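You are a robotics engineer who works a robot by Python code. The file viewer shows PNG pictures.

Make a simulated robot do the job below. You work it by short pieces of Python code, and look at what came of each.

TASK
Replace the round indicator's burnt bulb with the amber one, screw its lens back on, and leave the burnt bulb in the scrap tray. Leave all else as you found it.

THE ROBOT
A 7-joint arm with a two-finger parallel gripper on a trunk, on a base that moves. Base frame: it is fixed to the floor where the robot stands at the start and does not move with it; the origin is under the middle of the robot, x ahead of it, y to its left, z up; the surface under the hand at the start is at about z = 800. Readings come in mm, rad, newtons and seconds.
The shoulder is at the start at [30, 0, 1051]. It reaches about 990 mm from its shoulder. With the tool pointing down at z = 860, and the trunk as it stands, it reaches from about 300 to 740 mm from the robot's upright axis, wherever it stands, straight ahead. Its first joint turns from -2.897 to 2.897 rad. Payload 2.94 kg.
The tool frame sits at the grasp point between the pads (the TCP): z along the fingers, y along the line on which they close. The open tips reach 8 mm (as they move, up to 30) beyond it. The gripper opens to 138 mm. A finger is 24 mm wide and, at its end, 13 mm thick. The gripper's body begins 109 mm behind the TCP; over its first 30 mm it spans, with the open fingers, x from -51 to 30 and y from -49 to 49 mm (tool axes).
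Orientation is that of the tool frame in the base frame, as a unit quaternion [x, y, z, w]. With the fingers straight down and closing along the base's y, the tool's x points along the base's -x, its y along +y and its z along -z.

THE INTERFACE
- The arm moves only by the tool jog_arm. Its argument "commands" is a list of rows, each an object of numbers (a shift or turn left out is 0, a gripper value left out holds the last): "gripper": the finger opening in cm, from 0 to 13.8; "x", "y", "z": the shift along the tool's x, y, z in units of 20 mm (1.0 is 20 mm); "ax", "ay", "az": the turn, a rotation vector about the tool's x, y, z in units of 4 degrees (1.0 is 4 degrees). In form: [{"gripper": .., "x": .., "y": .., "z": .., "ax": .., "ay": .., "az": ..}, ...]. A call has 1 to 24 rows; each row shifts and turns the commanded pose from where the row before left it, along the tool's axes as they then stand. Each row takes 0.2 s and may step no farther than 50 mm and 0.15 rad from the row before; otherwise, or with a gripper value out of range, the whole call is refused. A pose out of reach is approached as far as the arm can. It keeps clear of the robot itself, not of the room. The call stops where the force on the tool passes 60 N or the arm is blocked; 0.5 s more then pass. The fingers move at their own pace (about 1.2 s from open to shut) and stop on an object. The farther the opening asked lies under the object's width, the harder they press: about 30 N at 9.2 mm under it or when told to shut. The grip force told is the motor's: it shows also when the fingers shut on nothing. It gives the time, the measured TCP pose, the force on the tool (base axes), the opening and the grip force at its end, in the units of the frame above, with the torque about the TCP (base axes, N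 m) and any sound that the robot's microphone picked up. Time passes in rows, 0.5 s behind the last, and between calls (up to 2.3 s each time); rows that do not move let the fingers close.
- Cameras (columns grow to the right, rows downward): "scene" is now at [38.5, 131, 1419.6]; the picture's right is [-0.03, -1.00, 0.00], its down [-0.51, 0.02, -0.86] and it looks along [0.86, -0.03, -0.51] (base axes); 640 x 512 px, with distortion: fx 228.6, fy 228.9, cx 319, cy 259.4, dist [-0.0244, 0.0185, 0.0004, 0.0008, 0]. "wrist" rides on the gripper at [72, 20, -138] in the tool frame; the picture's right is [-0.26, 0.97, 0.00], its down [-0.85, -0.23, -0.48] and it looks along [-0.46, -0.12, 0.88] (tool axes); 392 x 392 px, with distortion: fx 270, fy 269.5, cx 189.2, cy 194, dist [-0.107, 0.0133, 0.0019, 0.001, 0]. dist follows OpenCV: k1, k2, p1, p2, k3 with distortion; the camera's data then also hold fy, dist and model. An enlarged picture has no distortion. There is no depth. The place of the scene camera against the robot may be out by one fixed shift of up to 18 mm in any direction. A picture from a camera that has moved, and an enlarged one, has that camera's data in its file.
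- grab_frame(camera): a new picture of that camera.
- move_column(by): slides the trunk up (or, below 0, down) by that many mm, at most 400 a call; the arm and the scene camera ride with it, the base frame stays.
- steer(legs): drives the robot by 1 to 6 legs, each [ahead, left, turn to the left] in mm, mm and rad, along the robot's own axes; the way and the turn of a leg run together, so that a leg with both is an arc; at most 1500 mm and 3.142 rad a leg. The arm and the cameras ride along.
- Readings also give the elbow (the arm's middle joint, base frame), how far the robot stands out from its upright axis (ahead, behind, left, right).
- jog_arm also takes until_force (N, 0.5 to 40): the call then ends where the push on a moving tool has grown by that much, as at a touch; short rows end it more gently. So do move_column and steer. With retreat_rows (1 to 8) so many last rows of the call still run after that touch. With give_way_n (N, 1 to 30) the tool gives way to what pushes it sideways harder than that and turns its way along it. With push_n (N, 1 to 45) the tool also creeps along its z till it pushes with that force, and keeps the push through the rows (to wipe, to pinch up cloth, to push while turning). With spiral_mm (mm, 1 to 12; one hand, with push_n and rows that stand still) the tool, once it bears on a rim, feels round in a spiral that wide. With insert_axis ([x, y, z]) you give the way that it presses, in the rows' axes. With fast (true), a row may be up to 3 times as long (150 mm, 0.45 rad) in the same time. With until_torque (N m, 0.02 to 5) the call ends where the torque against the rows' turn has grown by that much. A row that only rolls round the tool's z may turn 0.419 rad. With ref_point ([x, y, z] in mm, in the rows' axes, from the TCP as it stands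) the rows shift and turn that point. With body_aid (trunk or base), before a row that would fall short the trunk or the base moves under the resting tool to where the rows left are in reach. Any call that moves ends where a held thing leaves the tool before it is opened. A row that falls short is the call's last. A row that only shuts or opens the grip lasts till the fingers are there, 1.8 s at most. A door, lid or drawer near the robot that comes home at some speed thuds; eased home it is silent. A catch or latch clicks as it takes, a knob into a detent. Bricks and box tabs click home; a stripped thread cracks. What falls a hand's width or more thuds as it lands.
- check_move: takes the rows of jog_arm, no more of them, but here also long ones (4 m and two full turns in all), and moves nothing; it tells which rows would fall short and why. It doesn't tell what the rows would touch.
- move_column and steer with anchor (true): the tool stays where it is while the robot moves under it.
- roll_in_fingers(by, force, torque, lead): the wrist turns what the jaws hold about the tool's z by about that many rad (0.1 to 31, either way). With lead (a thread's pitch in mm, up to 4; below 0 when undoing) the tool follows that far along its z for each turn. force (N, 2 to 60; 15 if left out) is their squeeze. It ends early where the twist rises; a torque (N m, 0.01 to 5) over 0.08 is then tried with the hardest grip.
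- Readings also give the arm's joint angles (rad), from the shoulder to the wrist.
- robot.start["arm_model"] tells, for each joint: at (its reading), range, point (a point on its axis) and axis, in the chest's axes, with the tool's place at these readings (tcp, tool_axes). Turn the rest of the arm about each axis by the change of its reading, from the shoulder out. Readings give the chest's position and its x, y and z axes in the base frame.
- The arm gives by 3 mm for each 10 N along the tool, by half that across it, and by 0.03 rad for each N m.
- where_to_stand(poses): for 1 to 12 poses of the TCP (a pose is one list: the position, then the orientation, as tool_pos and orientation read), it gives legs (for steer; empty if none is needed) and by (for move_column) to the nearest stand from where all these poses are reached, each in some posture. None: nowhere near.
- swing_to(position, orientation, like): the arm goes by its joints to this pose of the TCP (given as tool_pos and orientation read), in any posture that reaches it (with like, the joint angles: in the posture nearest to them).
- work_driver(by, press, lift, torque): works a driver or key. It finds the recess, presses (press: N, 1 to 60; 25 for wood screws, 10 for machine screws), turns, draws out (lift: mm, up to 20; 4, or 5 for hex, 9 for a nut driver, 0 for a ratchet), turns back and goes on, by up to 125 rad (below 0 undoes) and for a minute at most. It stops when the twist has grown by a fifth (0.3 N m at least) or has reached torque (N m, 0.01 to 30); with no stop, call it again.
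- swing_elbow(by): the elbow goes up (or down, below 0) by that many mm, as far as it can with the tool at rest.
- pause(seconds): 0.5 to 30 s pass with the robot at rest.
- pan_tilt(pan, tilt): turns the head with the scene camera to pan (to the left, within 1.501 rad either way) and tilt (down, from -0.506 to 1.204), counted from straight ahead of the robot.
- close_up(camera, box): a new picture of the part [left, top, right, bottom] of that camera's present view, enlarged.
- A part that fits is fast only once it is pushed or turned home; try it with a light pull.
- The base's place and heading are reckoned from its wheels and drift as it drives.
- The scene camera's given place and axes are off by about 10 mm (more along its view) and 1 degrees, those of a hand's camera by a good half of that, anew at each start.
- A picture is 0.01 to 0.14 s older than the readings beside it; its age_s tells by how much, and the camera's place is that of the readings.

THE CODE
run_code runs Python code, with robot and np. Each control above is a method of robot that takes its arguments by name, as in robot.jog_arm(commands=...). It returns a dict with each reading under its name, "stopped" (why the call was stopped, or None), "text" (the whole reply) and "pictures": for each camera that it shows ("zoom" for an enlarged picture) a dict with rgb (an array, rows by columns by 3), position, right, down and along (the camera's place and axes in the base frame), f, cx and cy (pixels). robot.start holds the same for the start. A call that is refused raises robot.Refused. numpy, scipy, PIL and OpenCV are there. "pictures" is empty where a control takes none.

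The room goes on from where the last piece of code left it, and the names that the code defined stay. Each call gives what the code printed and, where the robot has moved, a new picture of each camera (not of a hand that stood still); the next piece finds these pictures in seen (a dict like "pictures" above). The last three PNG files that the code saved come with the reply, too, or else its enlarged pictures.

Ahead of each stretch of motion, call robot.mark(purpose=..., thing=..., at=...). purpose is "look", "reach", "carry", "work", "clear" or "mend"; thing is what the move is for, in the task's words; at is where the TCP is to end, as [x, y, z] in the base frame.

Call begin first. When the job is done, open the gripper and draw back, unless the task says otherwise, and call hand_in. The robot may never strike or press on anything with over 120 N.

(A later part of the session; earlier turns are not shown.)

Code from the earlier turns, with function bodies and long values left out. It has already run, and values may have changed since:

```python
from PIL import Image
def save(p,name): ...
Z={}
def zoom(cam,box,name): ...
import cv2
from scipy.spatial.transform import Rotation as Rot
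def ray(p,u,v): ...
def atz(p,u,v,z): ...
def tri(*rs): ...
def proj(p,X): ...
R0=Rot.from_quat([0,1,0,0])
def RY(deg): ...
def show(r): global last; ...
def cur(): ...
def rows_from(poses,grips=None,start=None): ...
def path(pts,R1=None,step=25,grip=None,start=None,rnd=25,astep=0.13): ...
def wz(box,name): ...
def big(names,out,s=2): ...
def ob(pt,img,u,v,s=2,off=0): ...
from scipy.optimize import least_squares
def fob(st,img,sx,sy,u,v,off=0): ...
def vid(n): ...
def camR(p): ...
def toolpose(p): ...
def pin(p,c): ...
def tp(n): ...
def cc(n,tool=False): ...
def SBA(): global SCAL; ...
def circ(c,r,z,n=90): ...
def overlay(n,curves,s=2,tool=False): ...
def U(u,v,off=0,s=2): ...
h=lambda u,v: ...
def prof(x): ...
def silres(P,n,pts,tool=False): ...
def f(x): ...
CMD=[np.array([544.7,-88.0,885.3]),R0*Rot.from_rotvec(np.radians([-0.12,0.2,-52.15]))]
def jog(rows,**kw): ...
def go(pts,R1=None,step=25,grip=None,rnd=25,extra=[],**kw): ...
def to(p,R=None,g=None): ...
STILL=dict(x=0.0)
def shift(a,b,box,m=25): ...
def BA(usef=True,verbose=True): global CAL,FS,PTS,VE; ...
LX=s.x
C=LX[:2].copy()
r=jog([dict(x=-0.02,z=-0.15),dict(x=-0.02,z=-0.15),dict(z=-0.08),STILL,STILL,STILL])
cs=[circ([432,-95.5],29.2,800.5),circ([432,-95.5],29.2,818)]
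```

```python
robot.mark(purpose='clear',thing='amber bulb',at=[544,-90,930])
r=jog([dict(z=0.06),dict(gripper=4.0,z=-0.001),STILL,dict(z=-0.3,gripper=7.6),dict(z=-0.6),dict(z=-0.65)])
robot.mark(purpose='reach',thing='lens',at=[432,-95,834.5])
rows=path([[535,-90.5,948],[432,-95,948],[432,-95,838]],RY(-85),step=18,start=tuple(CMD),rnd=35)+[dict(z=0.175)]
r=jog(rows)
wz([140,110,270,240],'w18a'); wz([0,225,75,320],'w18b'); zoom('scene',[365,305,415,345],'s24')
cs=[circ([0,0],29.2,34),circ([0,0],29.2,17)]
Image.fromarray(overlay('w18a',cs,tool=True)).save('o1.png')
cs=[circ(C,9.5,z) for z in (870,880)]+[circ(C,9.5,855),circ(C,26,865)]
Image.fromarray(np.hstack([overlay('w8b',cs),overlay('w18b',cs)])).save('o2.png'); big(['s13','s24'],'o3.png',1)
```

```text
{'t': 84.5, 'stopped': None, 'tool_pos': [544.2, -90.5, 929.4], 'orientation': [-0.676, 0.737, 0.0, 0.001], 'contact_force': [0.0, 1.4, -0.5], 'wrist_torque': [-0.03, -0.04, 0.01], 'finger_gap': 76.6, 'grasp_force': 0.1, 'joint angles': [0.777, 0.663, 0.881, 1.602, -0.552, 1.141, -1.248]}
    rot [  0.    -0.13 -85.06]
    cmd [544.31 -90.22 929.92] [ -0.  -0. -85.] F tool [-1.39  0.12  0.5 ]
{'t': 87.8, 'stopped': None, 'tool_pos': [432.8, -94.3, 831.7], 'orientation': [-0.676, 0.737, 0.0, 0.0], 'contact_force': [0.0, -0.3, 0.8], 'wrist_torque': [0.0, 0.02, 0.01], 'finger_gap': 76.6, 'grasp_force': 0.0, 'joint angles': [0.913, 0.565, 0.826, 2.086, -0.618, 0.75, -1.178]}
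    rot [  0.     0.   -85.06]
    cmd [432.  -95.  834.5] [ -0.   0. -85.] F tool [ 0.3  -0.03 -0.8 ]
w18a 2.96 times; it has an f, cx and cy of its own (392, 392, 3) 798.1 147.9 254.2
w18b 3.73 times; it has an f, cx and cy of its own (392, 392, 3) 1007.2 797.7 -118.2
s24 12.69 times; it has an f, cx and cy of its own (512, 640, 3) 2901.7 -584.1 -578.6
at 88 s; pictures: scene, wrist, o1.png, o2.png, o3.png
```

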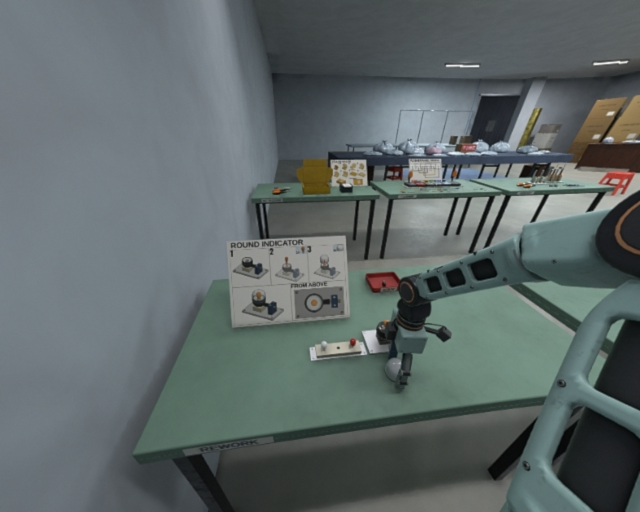

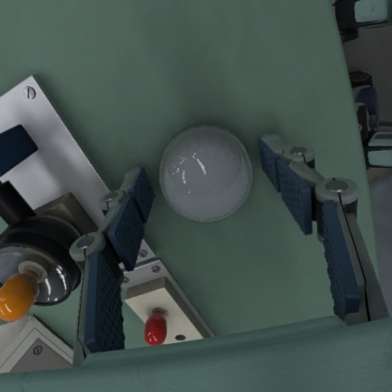

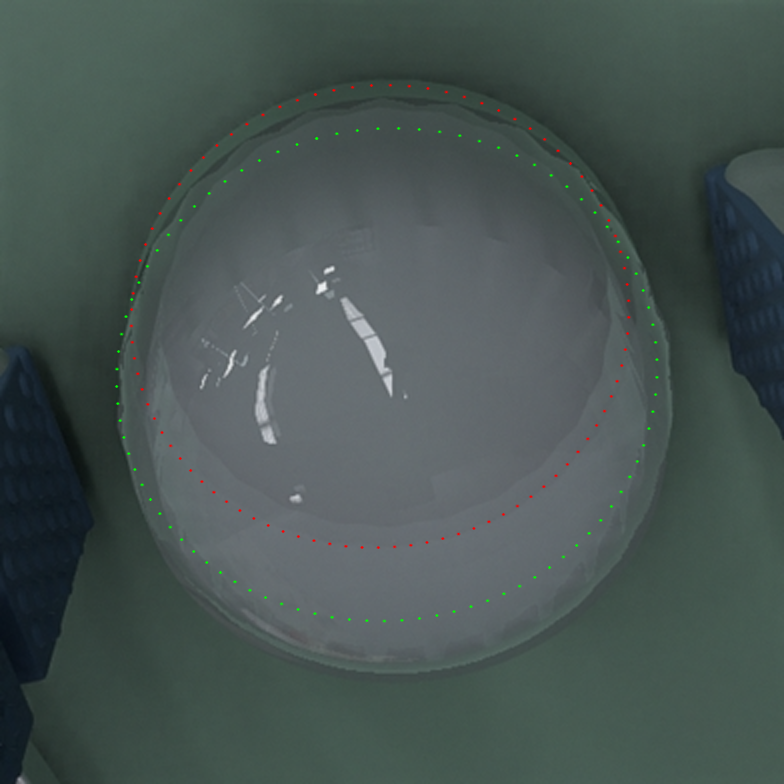

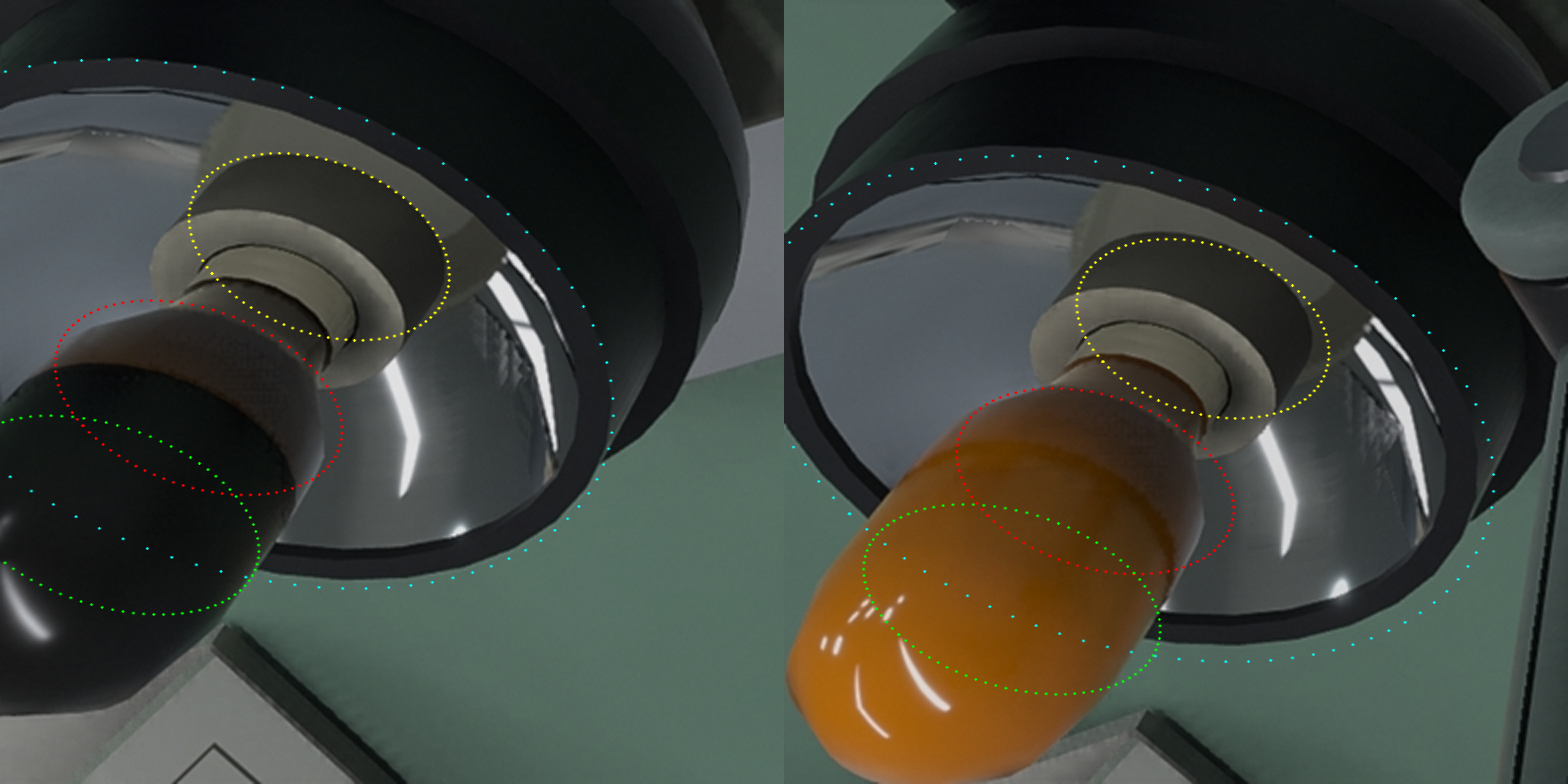

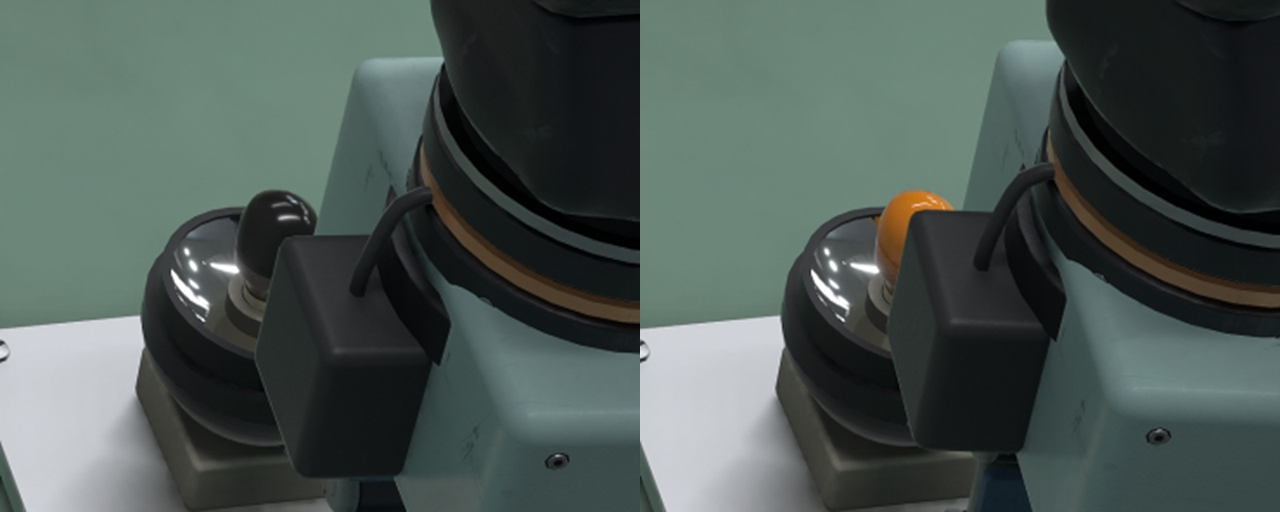

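```python
def fitlens(n,pts_):
    def g(x):
        P=np.vstack([circ(x[:2],r_,x[2]+(855-z)) for r_,z in [(LX[2],855)]+prof(LX) if z>=855]); return silres(P,n,[U(*a) for a in pts_],True)
    q=least_squares(g,[0.5,0.5,32],diff_step=1e-3); print(n,q.x,q.fun); return q.x
x=fitlens('w18a',[(392,680),(118,400),(674,400),(388,79),(200,605),(600,595)])
r=jog([dict(x=float(np.clip(x[0],-1.5,1.5))/20,y=float(np.clip(x[1],-1.5,1.5))/20,z=-0.04,gripper=6.4),dict(gripper=5.0),STILL,STILL,STILL])
wz([140,110,270,240],'w19a')
if 55<r['finger_gap']<60:
    robot.mark(purpose='carry',thing='lens',at=[544.1,-90.0,897])
    p0=CMD[0].copy()
    rows=path([[p0[0],p0[1],965],[544.1,-90.0,965],[544.1,-90.0,908]],RY(-85),step=18,start=tuple(CMD),rnd=28)+[dict(z=0.2)]
    r=jog(rows)
    wz([140,110,270,240],'w20a'); wz([95,0,225,110],'w20b'); zoom('scene',[365,305,415,345],'s25')
    cs=[circ([0,0],29.2,34.5),circ([0,0],29.2,17)]
    Image.fromarray(np.hstack([overlay('w19a',cs,tool=True),overlay('w20a',cs+[circ([0,0],29.7,904-855),circ([0,0],26,904-865)],tool=True)])).save('o1.png')
```

```text
w18a [ 0.78  0.76 32.35] [-0.61 -0.75 -0.71  0.49  0.81  0.73]
{'t': 89.1, 'stopped': None, 'tool_pos': [432.3, -95.0, 834.2], 'orientation': [-0.676, 0.737, 0.0, 0.001], 'contact_force': [-0.4, -0.4, 0.1], 'wrist_torque': [0.0, 0.0, -0.01], 'finger_gap': 58.3, 'grasp_force': 23.6, 'joint angles': [0.918, 0.559, 0.827, 2.089, -0.614, 0.75, -1.182]}
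    rot [  0.    -0.13 -85.06]
    cmd [431.17 -95.72 835.3 ] [ -0.   0. -85.] F tool [ 0.43  0.36 -0.1 ]
w19a 2.96 times; it has an f, cx and cy of its own (392, 392, 3) 798.1 147.9 254.2
{'t': 93.2, 'stopped': None, 'tool_pos': [544.4, -90.6, 902.3], 'orientation': [-0.676, 0.737, 0.0, 0.0], 'contact_force': [0.2, -1.3, -0.3], 'wrist_torque': [-0.04, -0.02, 0.01], 'finger_gap': 58.3, 'grasp_force': 23.5, 'joint angles': [0.757, 0.691, 0.846, 1.627, -0.571, 1.087, -1.236]}
    rot [  0.     0.   -85.06]
    cmd [544.1 -90.  904. ] [  0.  -0. -85.] F tool [ 1.28 -0.31  0.3 ]
w20a 2.96 times; it has an f, cx and cy of its own (392, 392, 3) 798.1 147.9 254.2
w20b 2.79 times; it has an f, cx and cy of its own (392, 392, 3) 754.4 285.7 609.8
s25 12.69 times; it has an f, cx and cy of its own (512, 640, 3) 2901.7 -584.1 -578.6
at 93 s; pictures: scene, wrist, w20b.png, s25.png, o1.png
```

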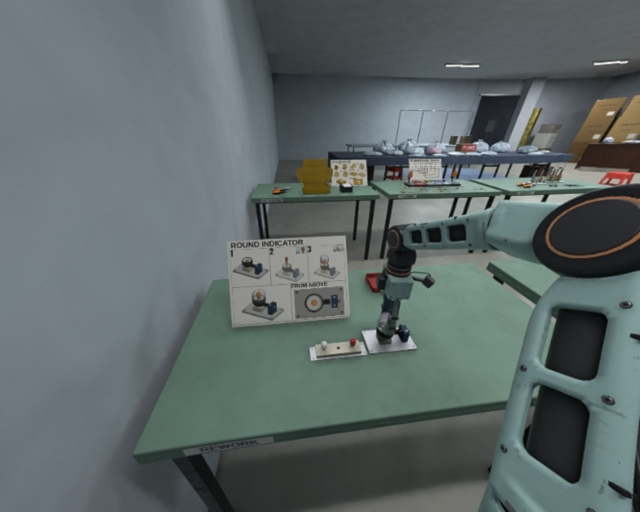

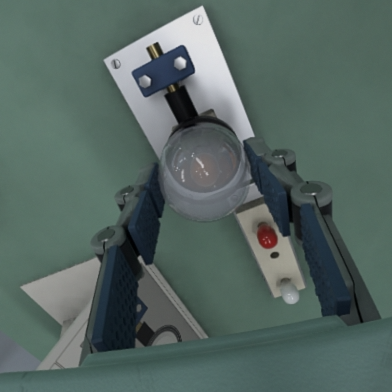

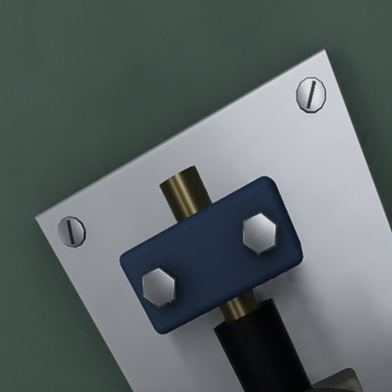

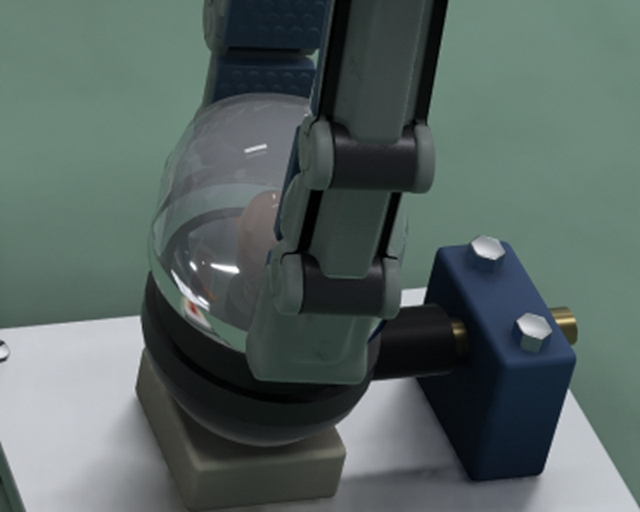

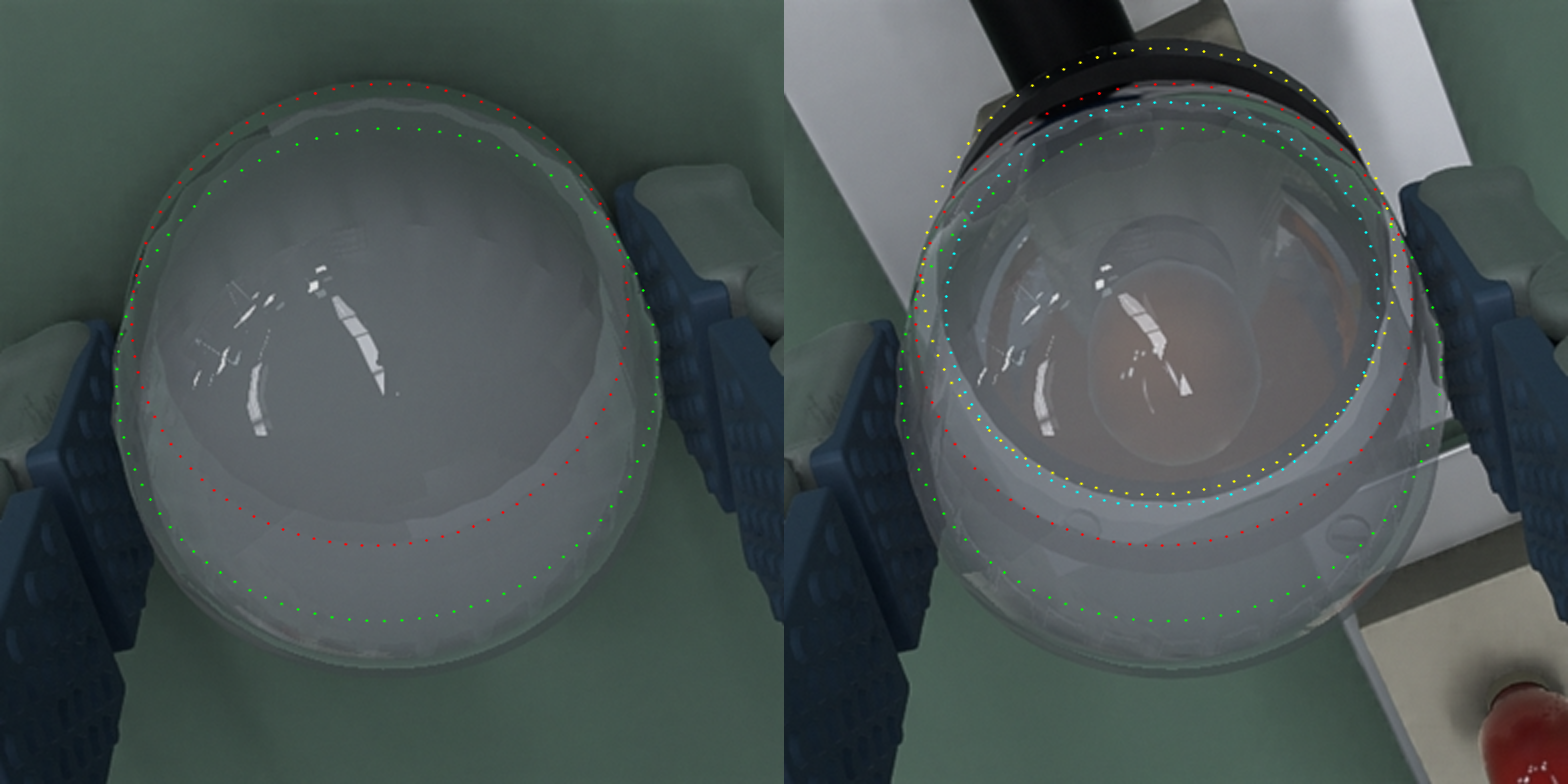

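```python
x=fitlens('w19a',[(388,679),(112,400),(665,400),(385,79),(190,600),(590,595)])
def pnp(obs,name):
    t,R=tp(name)
    def g(e):
        Rr=R*Rot.from_rotvec(np.radians(e[3:])); tt=t+e[:3]
        return np.concatenate([(proj(cc(n,True),Rr.inv().apply(PTS[k]-tt))[0]-[u,v])/0.4 for k,n,u,v in obs]+[e[3:]/0.15])
    q=least_squares(g,np.zeros(6)); print(q.x,q.fun); return t+q.x[:3],R*Rot.from_rotvec(np.radians(q.x[3:]))
t,R=pnp([('NR','w20b',311,95),('FR','w20b',70.5,232),('bN','w20b',259,233),('bF','w20b',158,287),('cNR','w20b',324.5,49.5),('cFR','w20b',34,217),('NL','w20a',*U(1347,535,784)),('FL','w20a',*U(1082,526,784))],'w20a')
H,_=cv2.findHomography(np.array([[74,146.5],[557,110],[572,366],[89.5,408]],float),np.array([PTS[k][:2] for k in ['FL','FR','NR','NL']])); print(h(265,262.5))
print(t,np.degrees((R0.inv()*R).as_rotvec()),'neck in tool',R.inv().apply(np.array([543.98,-90.21,865])-t))
```

```text
w19a [ 0.78  0.   32.95] [-0.24 -0.92 -0.85  0.69  0.69  0.59]
[-7.22  1.24 -6.78  0.39  1.7  -4.74] [  18.98   41.61  -12.54  -17.96  -14.73   21.15  -29.42   -1.26   28.94
   43.15  -12.8   -25.82  118.52 -133.2   -90.48   52.03    2.58   11.37
  -31.6 ]
[543.89 -90.38]
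[537.25 -89.29 896.69] [  1.72   1.14 -89.93] neck in tool [-0.09 -6.53 31.75]
at 93 s; pictures: none, as the robot has not moved
```

```python
print({k:proj(cc('w20a'),PTS[k])[0]*2+[784,0] for k in ['NL','FL','rNR','rFR']})
t,R=pnp([('NR','w20b',311,95),('FR','w20b',70.5,232),('bN','w20b',259,233),('bF','w20b',158,287),('cNR','w20b',324.5,49.5),('cFR','w20b',34,217)],'w20a')
print(t,np.degrees((R0.inv()*R).as_rotvec()),'neck in tool',R.inv().apply(np.array([543.95,-90.3,865])-t))
```

```text
{'NL': array([1491.54,  361.99]), 'FL': array([1076.8 ,  531.94]), 'rNR': array([1523.28,  467.08]), 'rFR': array([1346.56,  536.38])}
[ 0.13  0.75 -0.7  -0.12  0.11  0.  ] [-0.82  1.32  0.83 -0.8  -0.23  0.41 -0.03  0.08  0.57 -1.47 -0.24  0.37
 -0.83  0.74  0.03]
[544.61 -89.78 902.77] [  0.11   0.21 -85.2 ] neck in tool [ 0.44  0.57 37.77]
at 93 s; pictures: none, as the robot has not moved
```

```python
robot.mark(purpose='carry',thing='lens',at=[544,-90,895])
r=jog([dict(x=-0.015,y=0.022,z=0.075)]+[dict(z=0.075)]*5+[dict(z=0.05)]*4,until_force=5); print(r.get('heard'))
wz([140,110,270,240],'w21a'); wz([95,0,225,110],'w21b'); zoom('scene',[365,305,415,345],'s26')
Image.fromarray(overlay('s26',[circ(C,29.2,z) for z in (855,861.5)])).save('o2.png'); big(['w20a','w21a'],'o1.png')
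```

```text
{'t': 94.8, 'stopped': "stopped in row 6: the force on the tool changed by as much as was asked; the commanded pose now lies on the row's line, as far along as the tool got", 'tool_pos': [544.3, -88.9, 898.8], 'orientation': [-0.676, 0.737, 0.0, 0.0], 'contact_force': [-0.4, -0.1, 0.8], 'wrist_torque': [0.01, 0.02, 0.01], 'finger_gap': 58.3, 'grasp_force': 23.5, 'joint angles': [0.754, 0.693, 0.841, 1.635, -0.574, 1.077, -1.23]}
    rot [  0.     0.   -85.06]
    cmd [544.3 -88.9 898.8] [  0.     0.   -85.06] F tool [ 0.13  0.39 -0.8 ]
None
w21a 2.96 times; it has an f, cx and cy of its own (392, 392, 3) 798.1 147.9 254.2
w21b 2.79 times; it has an f, cx and cy of its own (392, 392, 3) 754.4 285.7 609.8
s26 12.69 times; it has an f, cx and cy of its own (512, 640, 3) 2901.7 -584.1 -578.6
at 95 s; pictures: scene, wrist, s26.png, o2.png, o1.png
```

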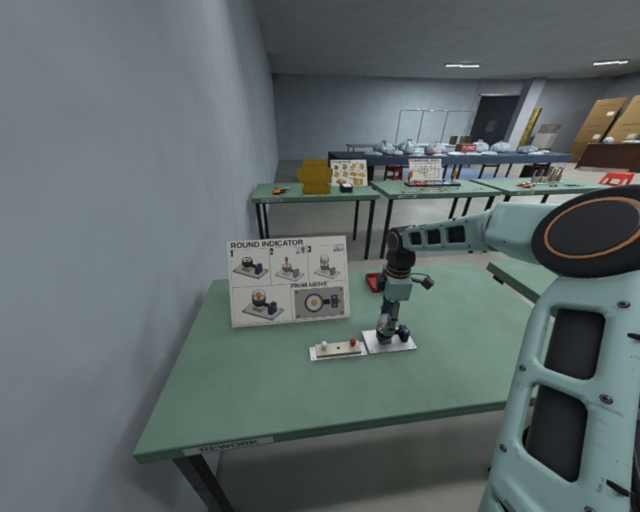

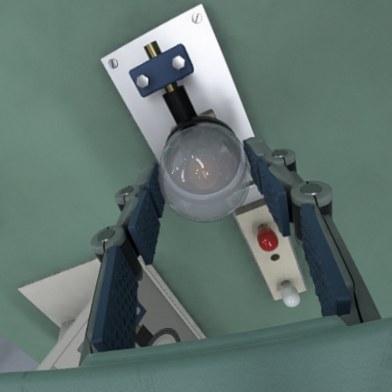

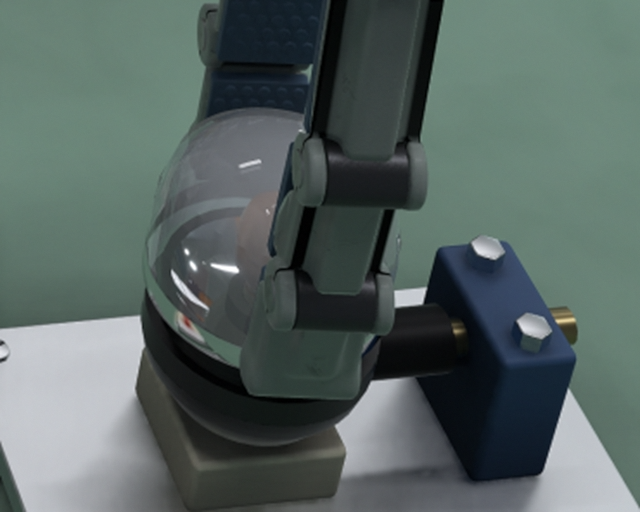

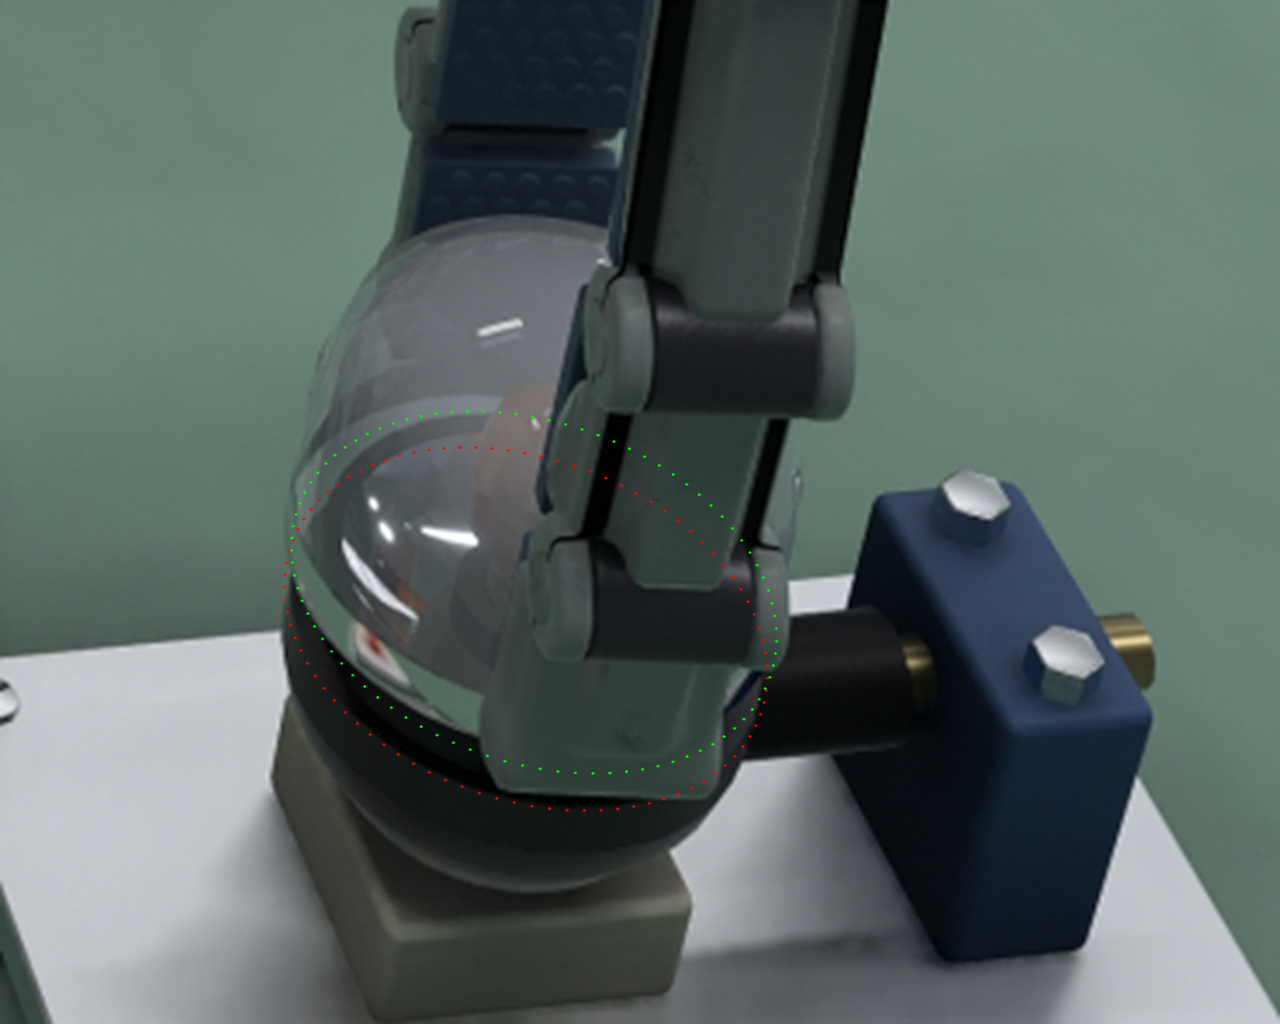

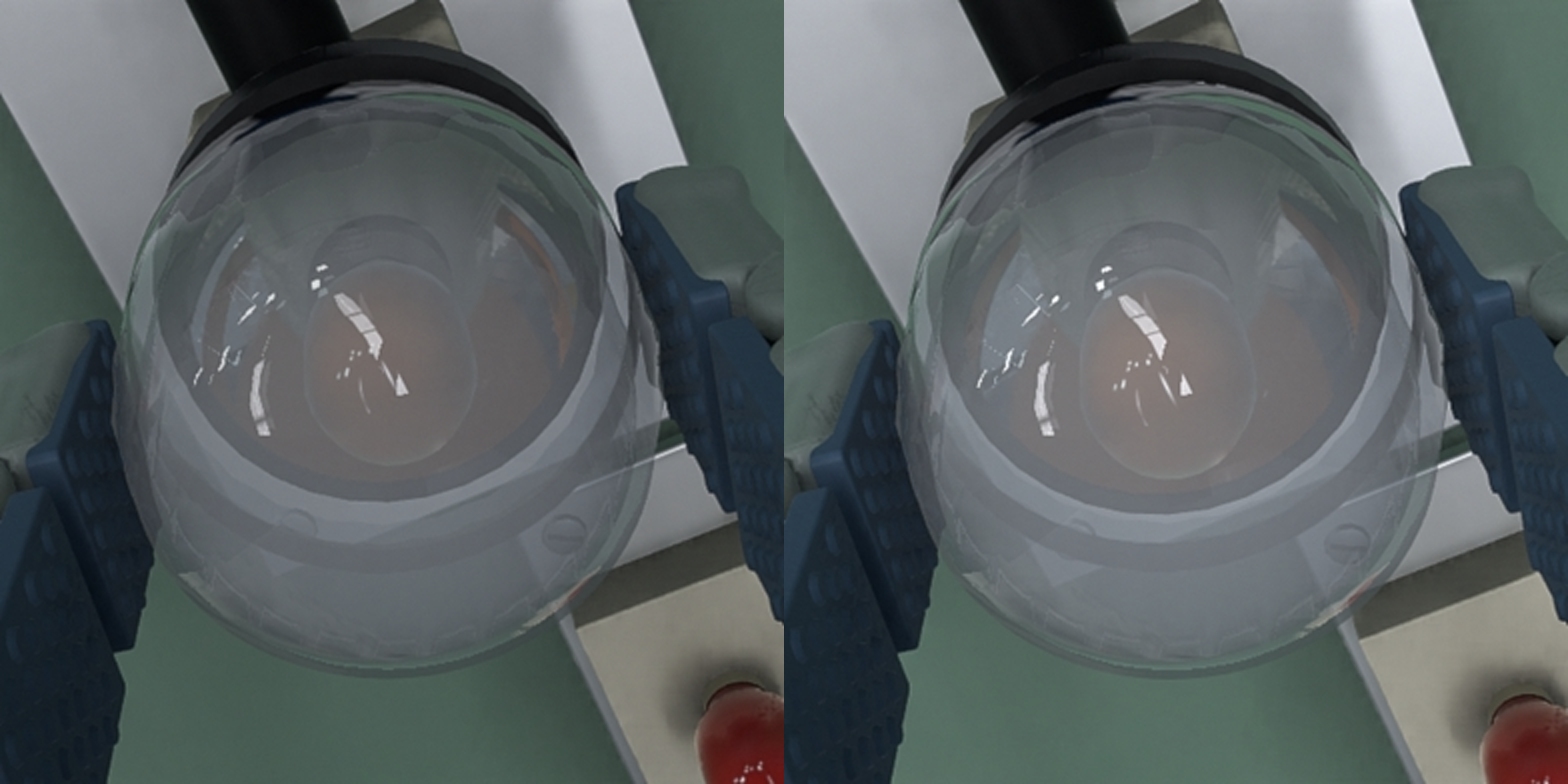

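```python
def track(a,b,u,v,w=14,m=20):
    A=cv2.cvtColor(Z[a]['rgb'],cv2.COLOR_RGB2GRAY).astype(np.float32);B=cv2.cvtColor(Z[b]['rgb'],cv2.COLOR_RGB2GRAY).astype(np.float32); k=4
    T=cv2.resize(cv2.getRectSubPix(A,(2*w+1,2*w+1),(u,v)),None,fx=k,fy=k,interpolation=cv2.INTER_CUBIC); S=cv2.resize(cv2.getRectSubPix(B,(2*(w+m)+1,2*(w+m)+1),(u,v)),None,fx=k,fy=k,interpolation=cv2.INTER_CUBIC)
    _,c,_,p=cv2.minMaxLoc(cv2.matchTemplate(S,T,cv2.TM_CCOEFF_NORMED)); return u+p[0]/k-m,v+p[1]/k-m
O20=[('NR','w20b',311,95),('FR','w20b',70.5,232),('bN','w20b',259,233),('bF','w20b',158,287),('cNR','w20b',324.5,49.5),('cFR','w20b',34,217),('rFR','w20a',*U(563,535))]
def locate(v):
    t,R=pnp([(k,v+n[-1],*track(n,v+n[-1],u,vv,w=18 if n[-1]=='b' else 12)) for k,n,u,vv in O20],v+'a')
    print(t,np.degrees((R0.inv()*R).as_rotvec()),'neck in tool',R.inv().apply(np.array([543.95,-90.3,865])-t)); return t,R
locate('w20'); t,R=locate('w21')
wz([175,112,235,150],'w21c'); wz([160,165,250,225],'w21d'); zoom('scene',[372,318,394,340],'s27')
cs=[circ([0.78,0],29.2,33)]
Image.fromarray(np.hstack([overlay('w21c',cs,tool=True),overlay('w21d',cs+[circ([0.78,0],26.4,33)],tool=True)])).save('o1.png')
```

```text
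[ 0.16  0.7  -0.47 -0.11  0.06  0.05] [-1.14  0.99  1.18 -0.8  -0.22  0.43  0.32  0.17  0.16 -1.78  0.15  0.47
 -0.48  0.59 -0.76  0.42  0.31]
[544.63 -89.83 903.  ] [  0.08   0.17 -85.15] neck in tool [ 0.42  0.61 38.  ]
[-0.01 -0.91 -0.63 -0.11  0.1   0.01] [-1.13  0.87  0.76 -1.21 -0.45  0.6   0.68  0.15  0.09 -1.59  0.31  0.6
 -0.26  0.61 -0.73  0.64  0.05]
[544.05 -88.82 898.62] [  0.13   0.2  -85.14] neck in tool [ 1.36 -0.05 33.62]
w21c 6.45 times; it has an f, cx and cy of its own (392, 392, 3) 1740.2 92.9 607.4
w21d 4.33 times; it has an f, cx and cy of its own (392, 392, 3) 1170.1 126.7 191.7
s27 15.66 times; it has an f, cx and cy of its own (512, 640, 3) 3580.6 -685.5 -835.3
at 95 s; pictures: w21d.png, s27.png, o1.png
```

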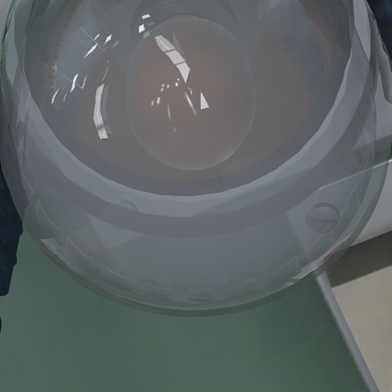

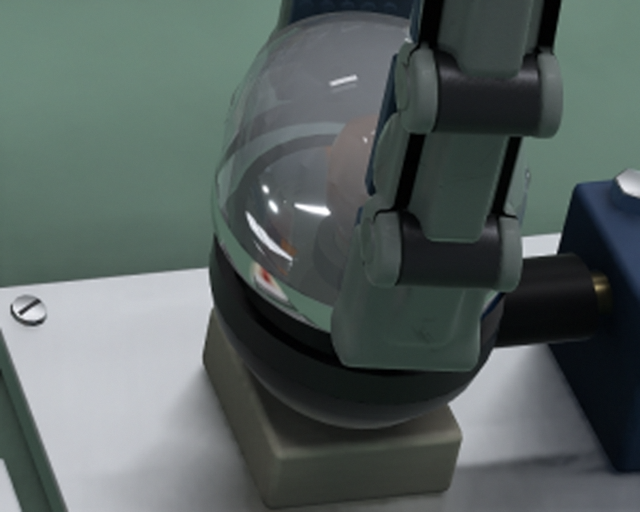

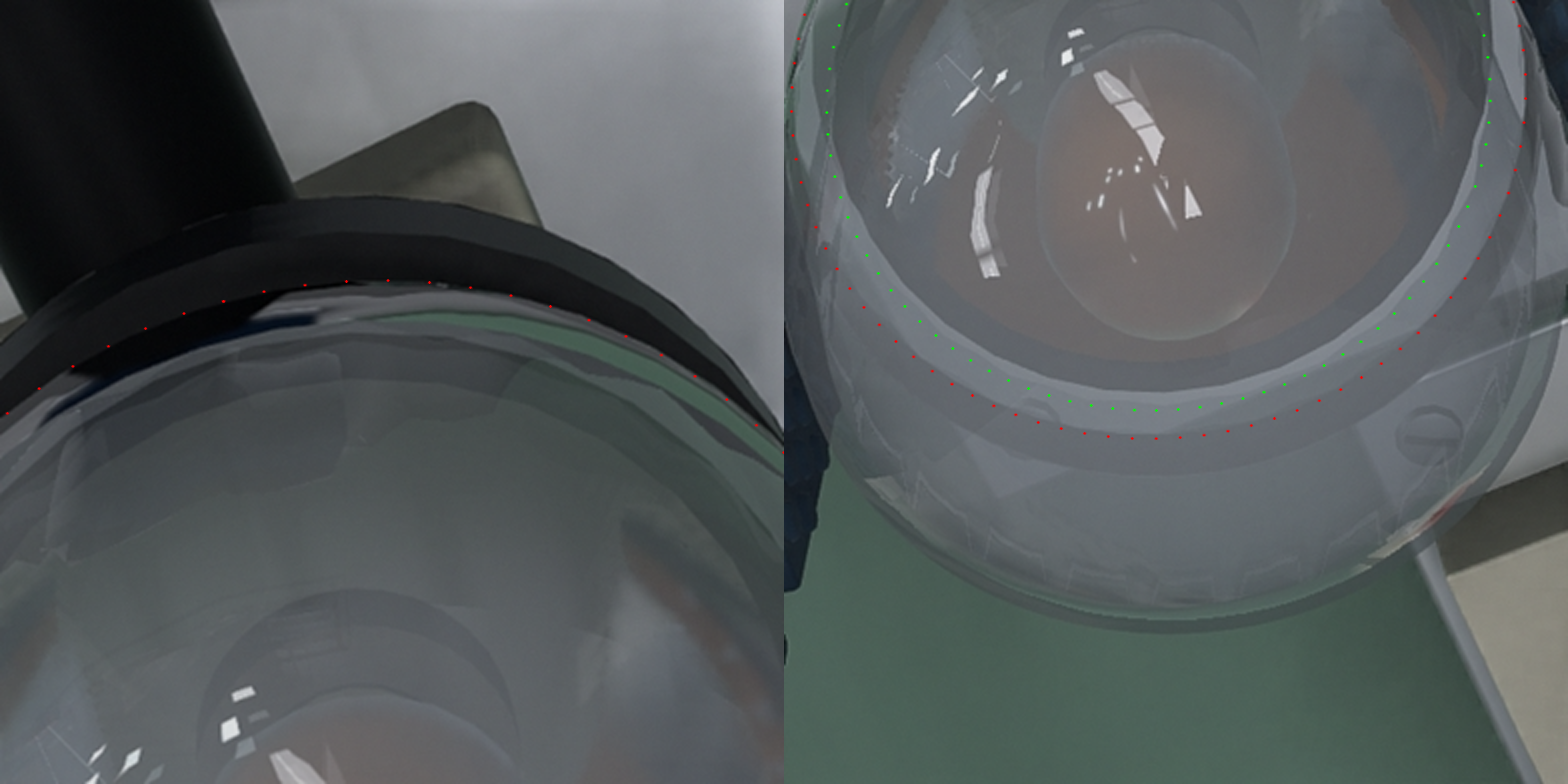

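```python
r=jog([dict(x=0.045,z=0.0),dict(z=0.04),dict(z=0.04),dict(z=0.04),STILL,STILL]); print(r.get('heard'),r.get('mean force'))
wz([140,110,270,240],'w22a'); wz([95,0,225,110],'w22b'); zoom('scene',[365,305,415,345],'s28'); locate('w22')
big(['s26','s28'],'o2.png',1); big(['w21a','w22a'],'o1.png')
```

```text
{'t': 96.1, 'stopped': None, 'tool_pos': [544.4, -90.6, 895.1], 'orientation': [-0.676, 0.737, 0.0, 0.001], 'contact_force': [-0.6, 0.9, 0.0], 'wrist_torque': [0.01, -0.02, -0.02], 'finger_gap': 58.3, 'grasp_force': 23.2, 'joint angles': [0.756, 0.698, 0.838, 1.639, -0.578, 1.068, -1.23]}
    rot [  0.    -0.13 -85.06]
    cmd [544.22 -89.8  896.4 ] [  0.     0.   -85.06] F tool [-0.84  0.68  0.  ]
None [-0.76, 1.04, 0.12]
w22a 2.96 times; it has an f, cx and cy of its own (392, 392, 3) 798.1 147.9 254.2
w22b 2.79 times; it has an f, cx and cy of its own (392, 392, 3) 754.4 285.7 609.8
s28 12.69 times; it has an f, cx and cy of its own (512, 640, 3) 2901.7 -584.1 -578.6
[ 0.37 -1.51  1.57 -0.32 -0.32 -0.44] [-4.22  2.75  0.19 -5.97 -1.12  3.46  1.73 -0.68 -2.17  2.54  0.2  -5.03
  7.34  2.18 -2.16 -2.11 -2.91]
[543.36 -90.49 897.8 ] [ -0.46  -0.09 -85.51] neck in tool [-0.03 -0.72 32.8 ]
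at 96 s; pictures: scene, wrist, s28.png, o2.png, o1.png
```

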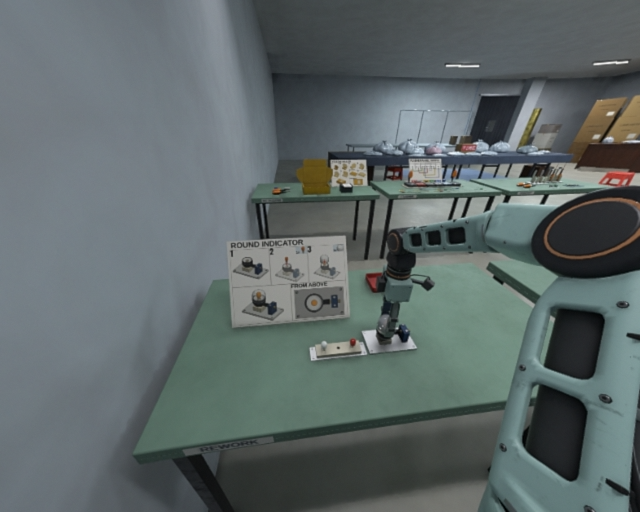

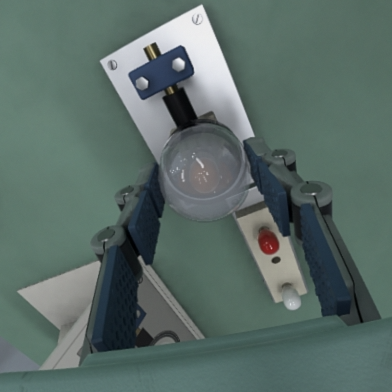

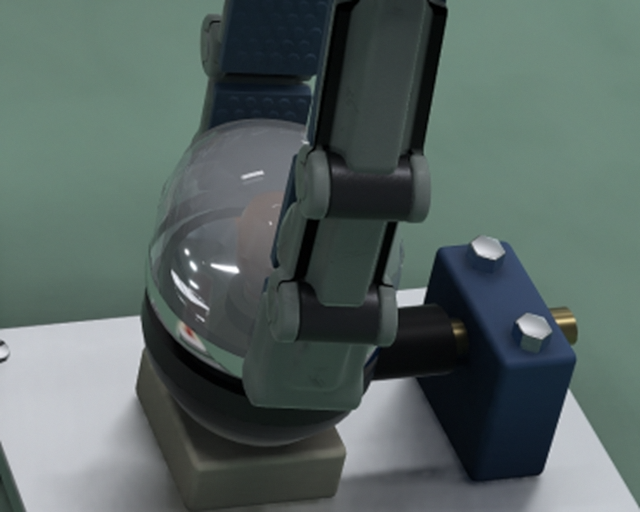

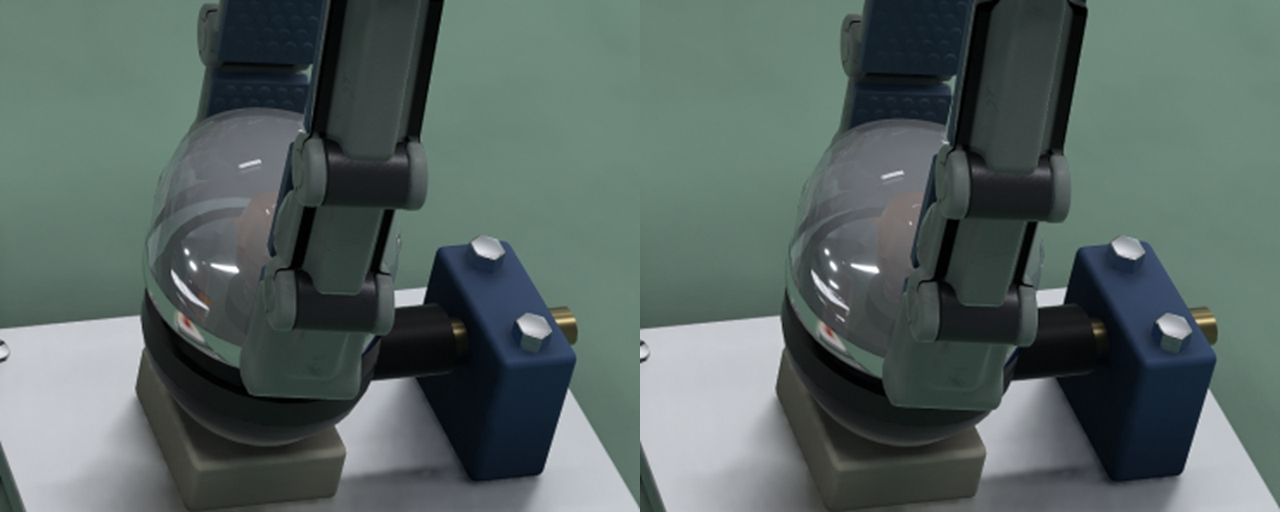

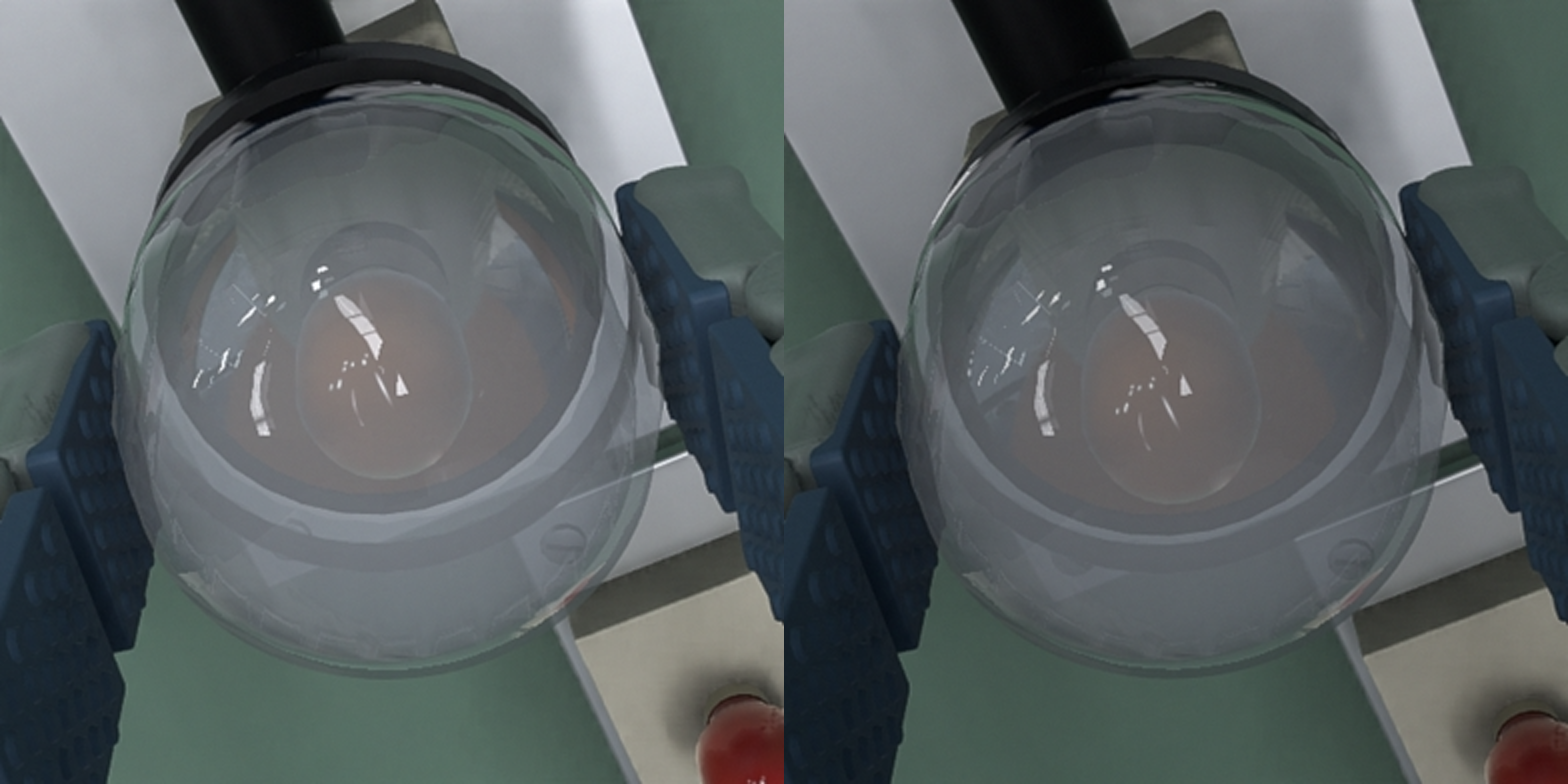

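```python
robot.mark(purpose='work',thing='lens',at=[544.2,-90,888])
r=jog([dict(z=0.05,x=-0.005,y=0.005),dict(z=0.04),STILL,STILL]); print(r.get('heard'),r.get('mean force'))
if 1.0<r['mean force'][2]<10:
    r=show(robot.roll_in_fingers(by=8.4,force=16,lead=3.0)); print(r['text'])
wz([140,110,270,240],'w23a'); zoom('scene',[365,305,415,345],'s29')
big(['s28','s29'],'o2.png',1); big(['w22a','w23a'],'o1.png')
```

```text
{'t': 97.0, 'stopped': None, 'tool_pos': [544.4, -90.6, 895.1], 'orientation': [-0.676, 0.737, 0.0, 0.001], 'contact_force': [0.7, 0.3, 3.0], 'wrist_torque': [0.03, 0.0, 0.01], 'finger_gap': 58.3, 'grasp_force': 23.3, 'joint angles': [0.754, 0.698, 0.838, 1.639, -0.578, 1.066, -1.23]}
    rot [  0.    -0.13 -85.06]
    cmd [544.13 -89.69 894.6 ] [  0.     0.   -85.06] F tool [-0.36 -0.68 -3.  ]
None [-0.41, 0.74, 2.38]
{'t': 114.2, 'stopped': None, 'tool_pos': [544.4, -91.9, 892.4], 'orientation': [0.311, 0.95, 0.0, 0.001], 'contact_force': [0.4, -0.3, 0.8], 'wrist_torque': [0.04, 0.01, -0.01], 'finger_gap': 72.3, 'grasp_force': 0.1, 'joint angles': [0.099, 0.55, -0.099, 1.642, 0.063, 0.951, 0.412]}
    rot [ 0.   -0.12 36.25]
t: 114.2
tool_pos: [544.4, -91.9, 892.4]
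orientation: [0.311, 0.95, 0.0, 0.001]
contact_force: [0.4, -0.3, 0.8]
mean force: [0.0, 0.11, -0.09]
wrist_torque: [0.04, 0.01, -0.01]
finger_gap: 72.3
grasp_force: 0.1
joint angles: [0.099, 0.55, -0.099, 1.642, 0.063, 0.951, 0.412]
elbow: [245.6, -24.8, 1339.5]
trunk travel left (down, up): [-270.0, 184.0]
robot x, y, heading: [0.1, 1.7, -0.002]
stands out: [596.0, 283.0, 283.0, 283.0]
chest position: [-0.5, -0.0, 1049.4]
chest axes: [[1.0, 0.0, 0.0], [0.0, 1.0, 0.0], [0.0, 0.0, 1.0]]
head pan, tilt: [-0.033, 0.538]
fingers rolled: 8.395
strokes: 4
w23a 2.96 times; it has an f, cx and cy of its own (392, 392, 3) 798.1 147.9 254.2
s29 12.69 times; it has an f, cx and cy of its own (512, 640, 3) 2901.7 -584.1 -578.6
at 114 s; pictures: scene, wrist, s29.png, o2.png, o1.png
```

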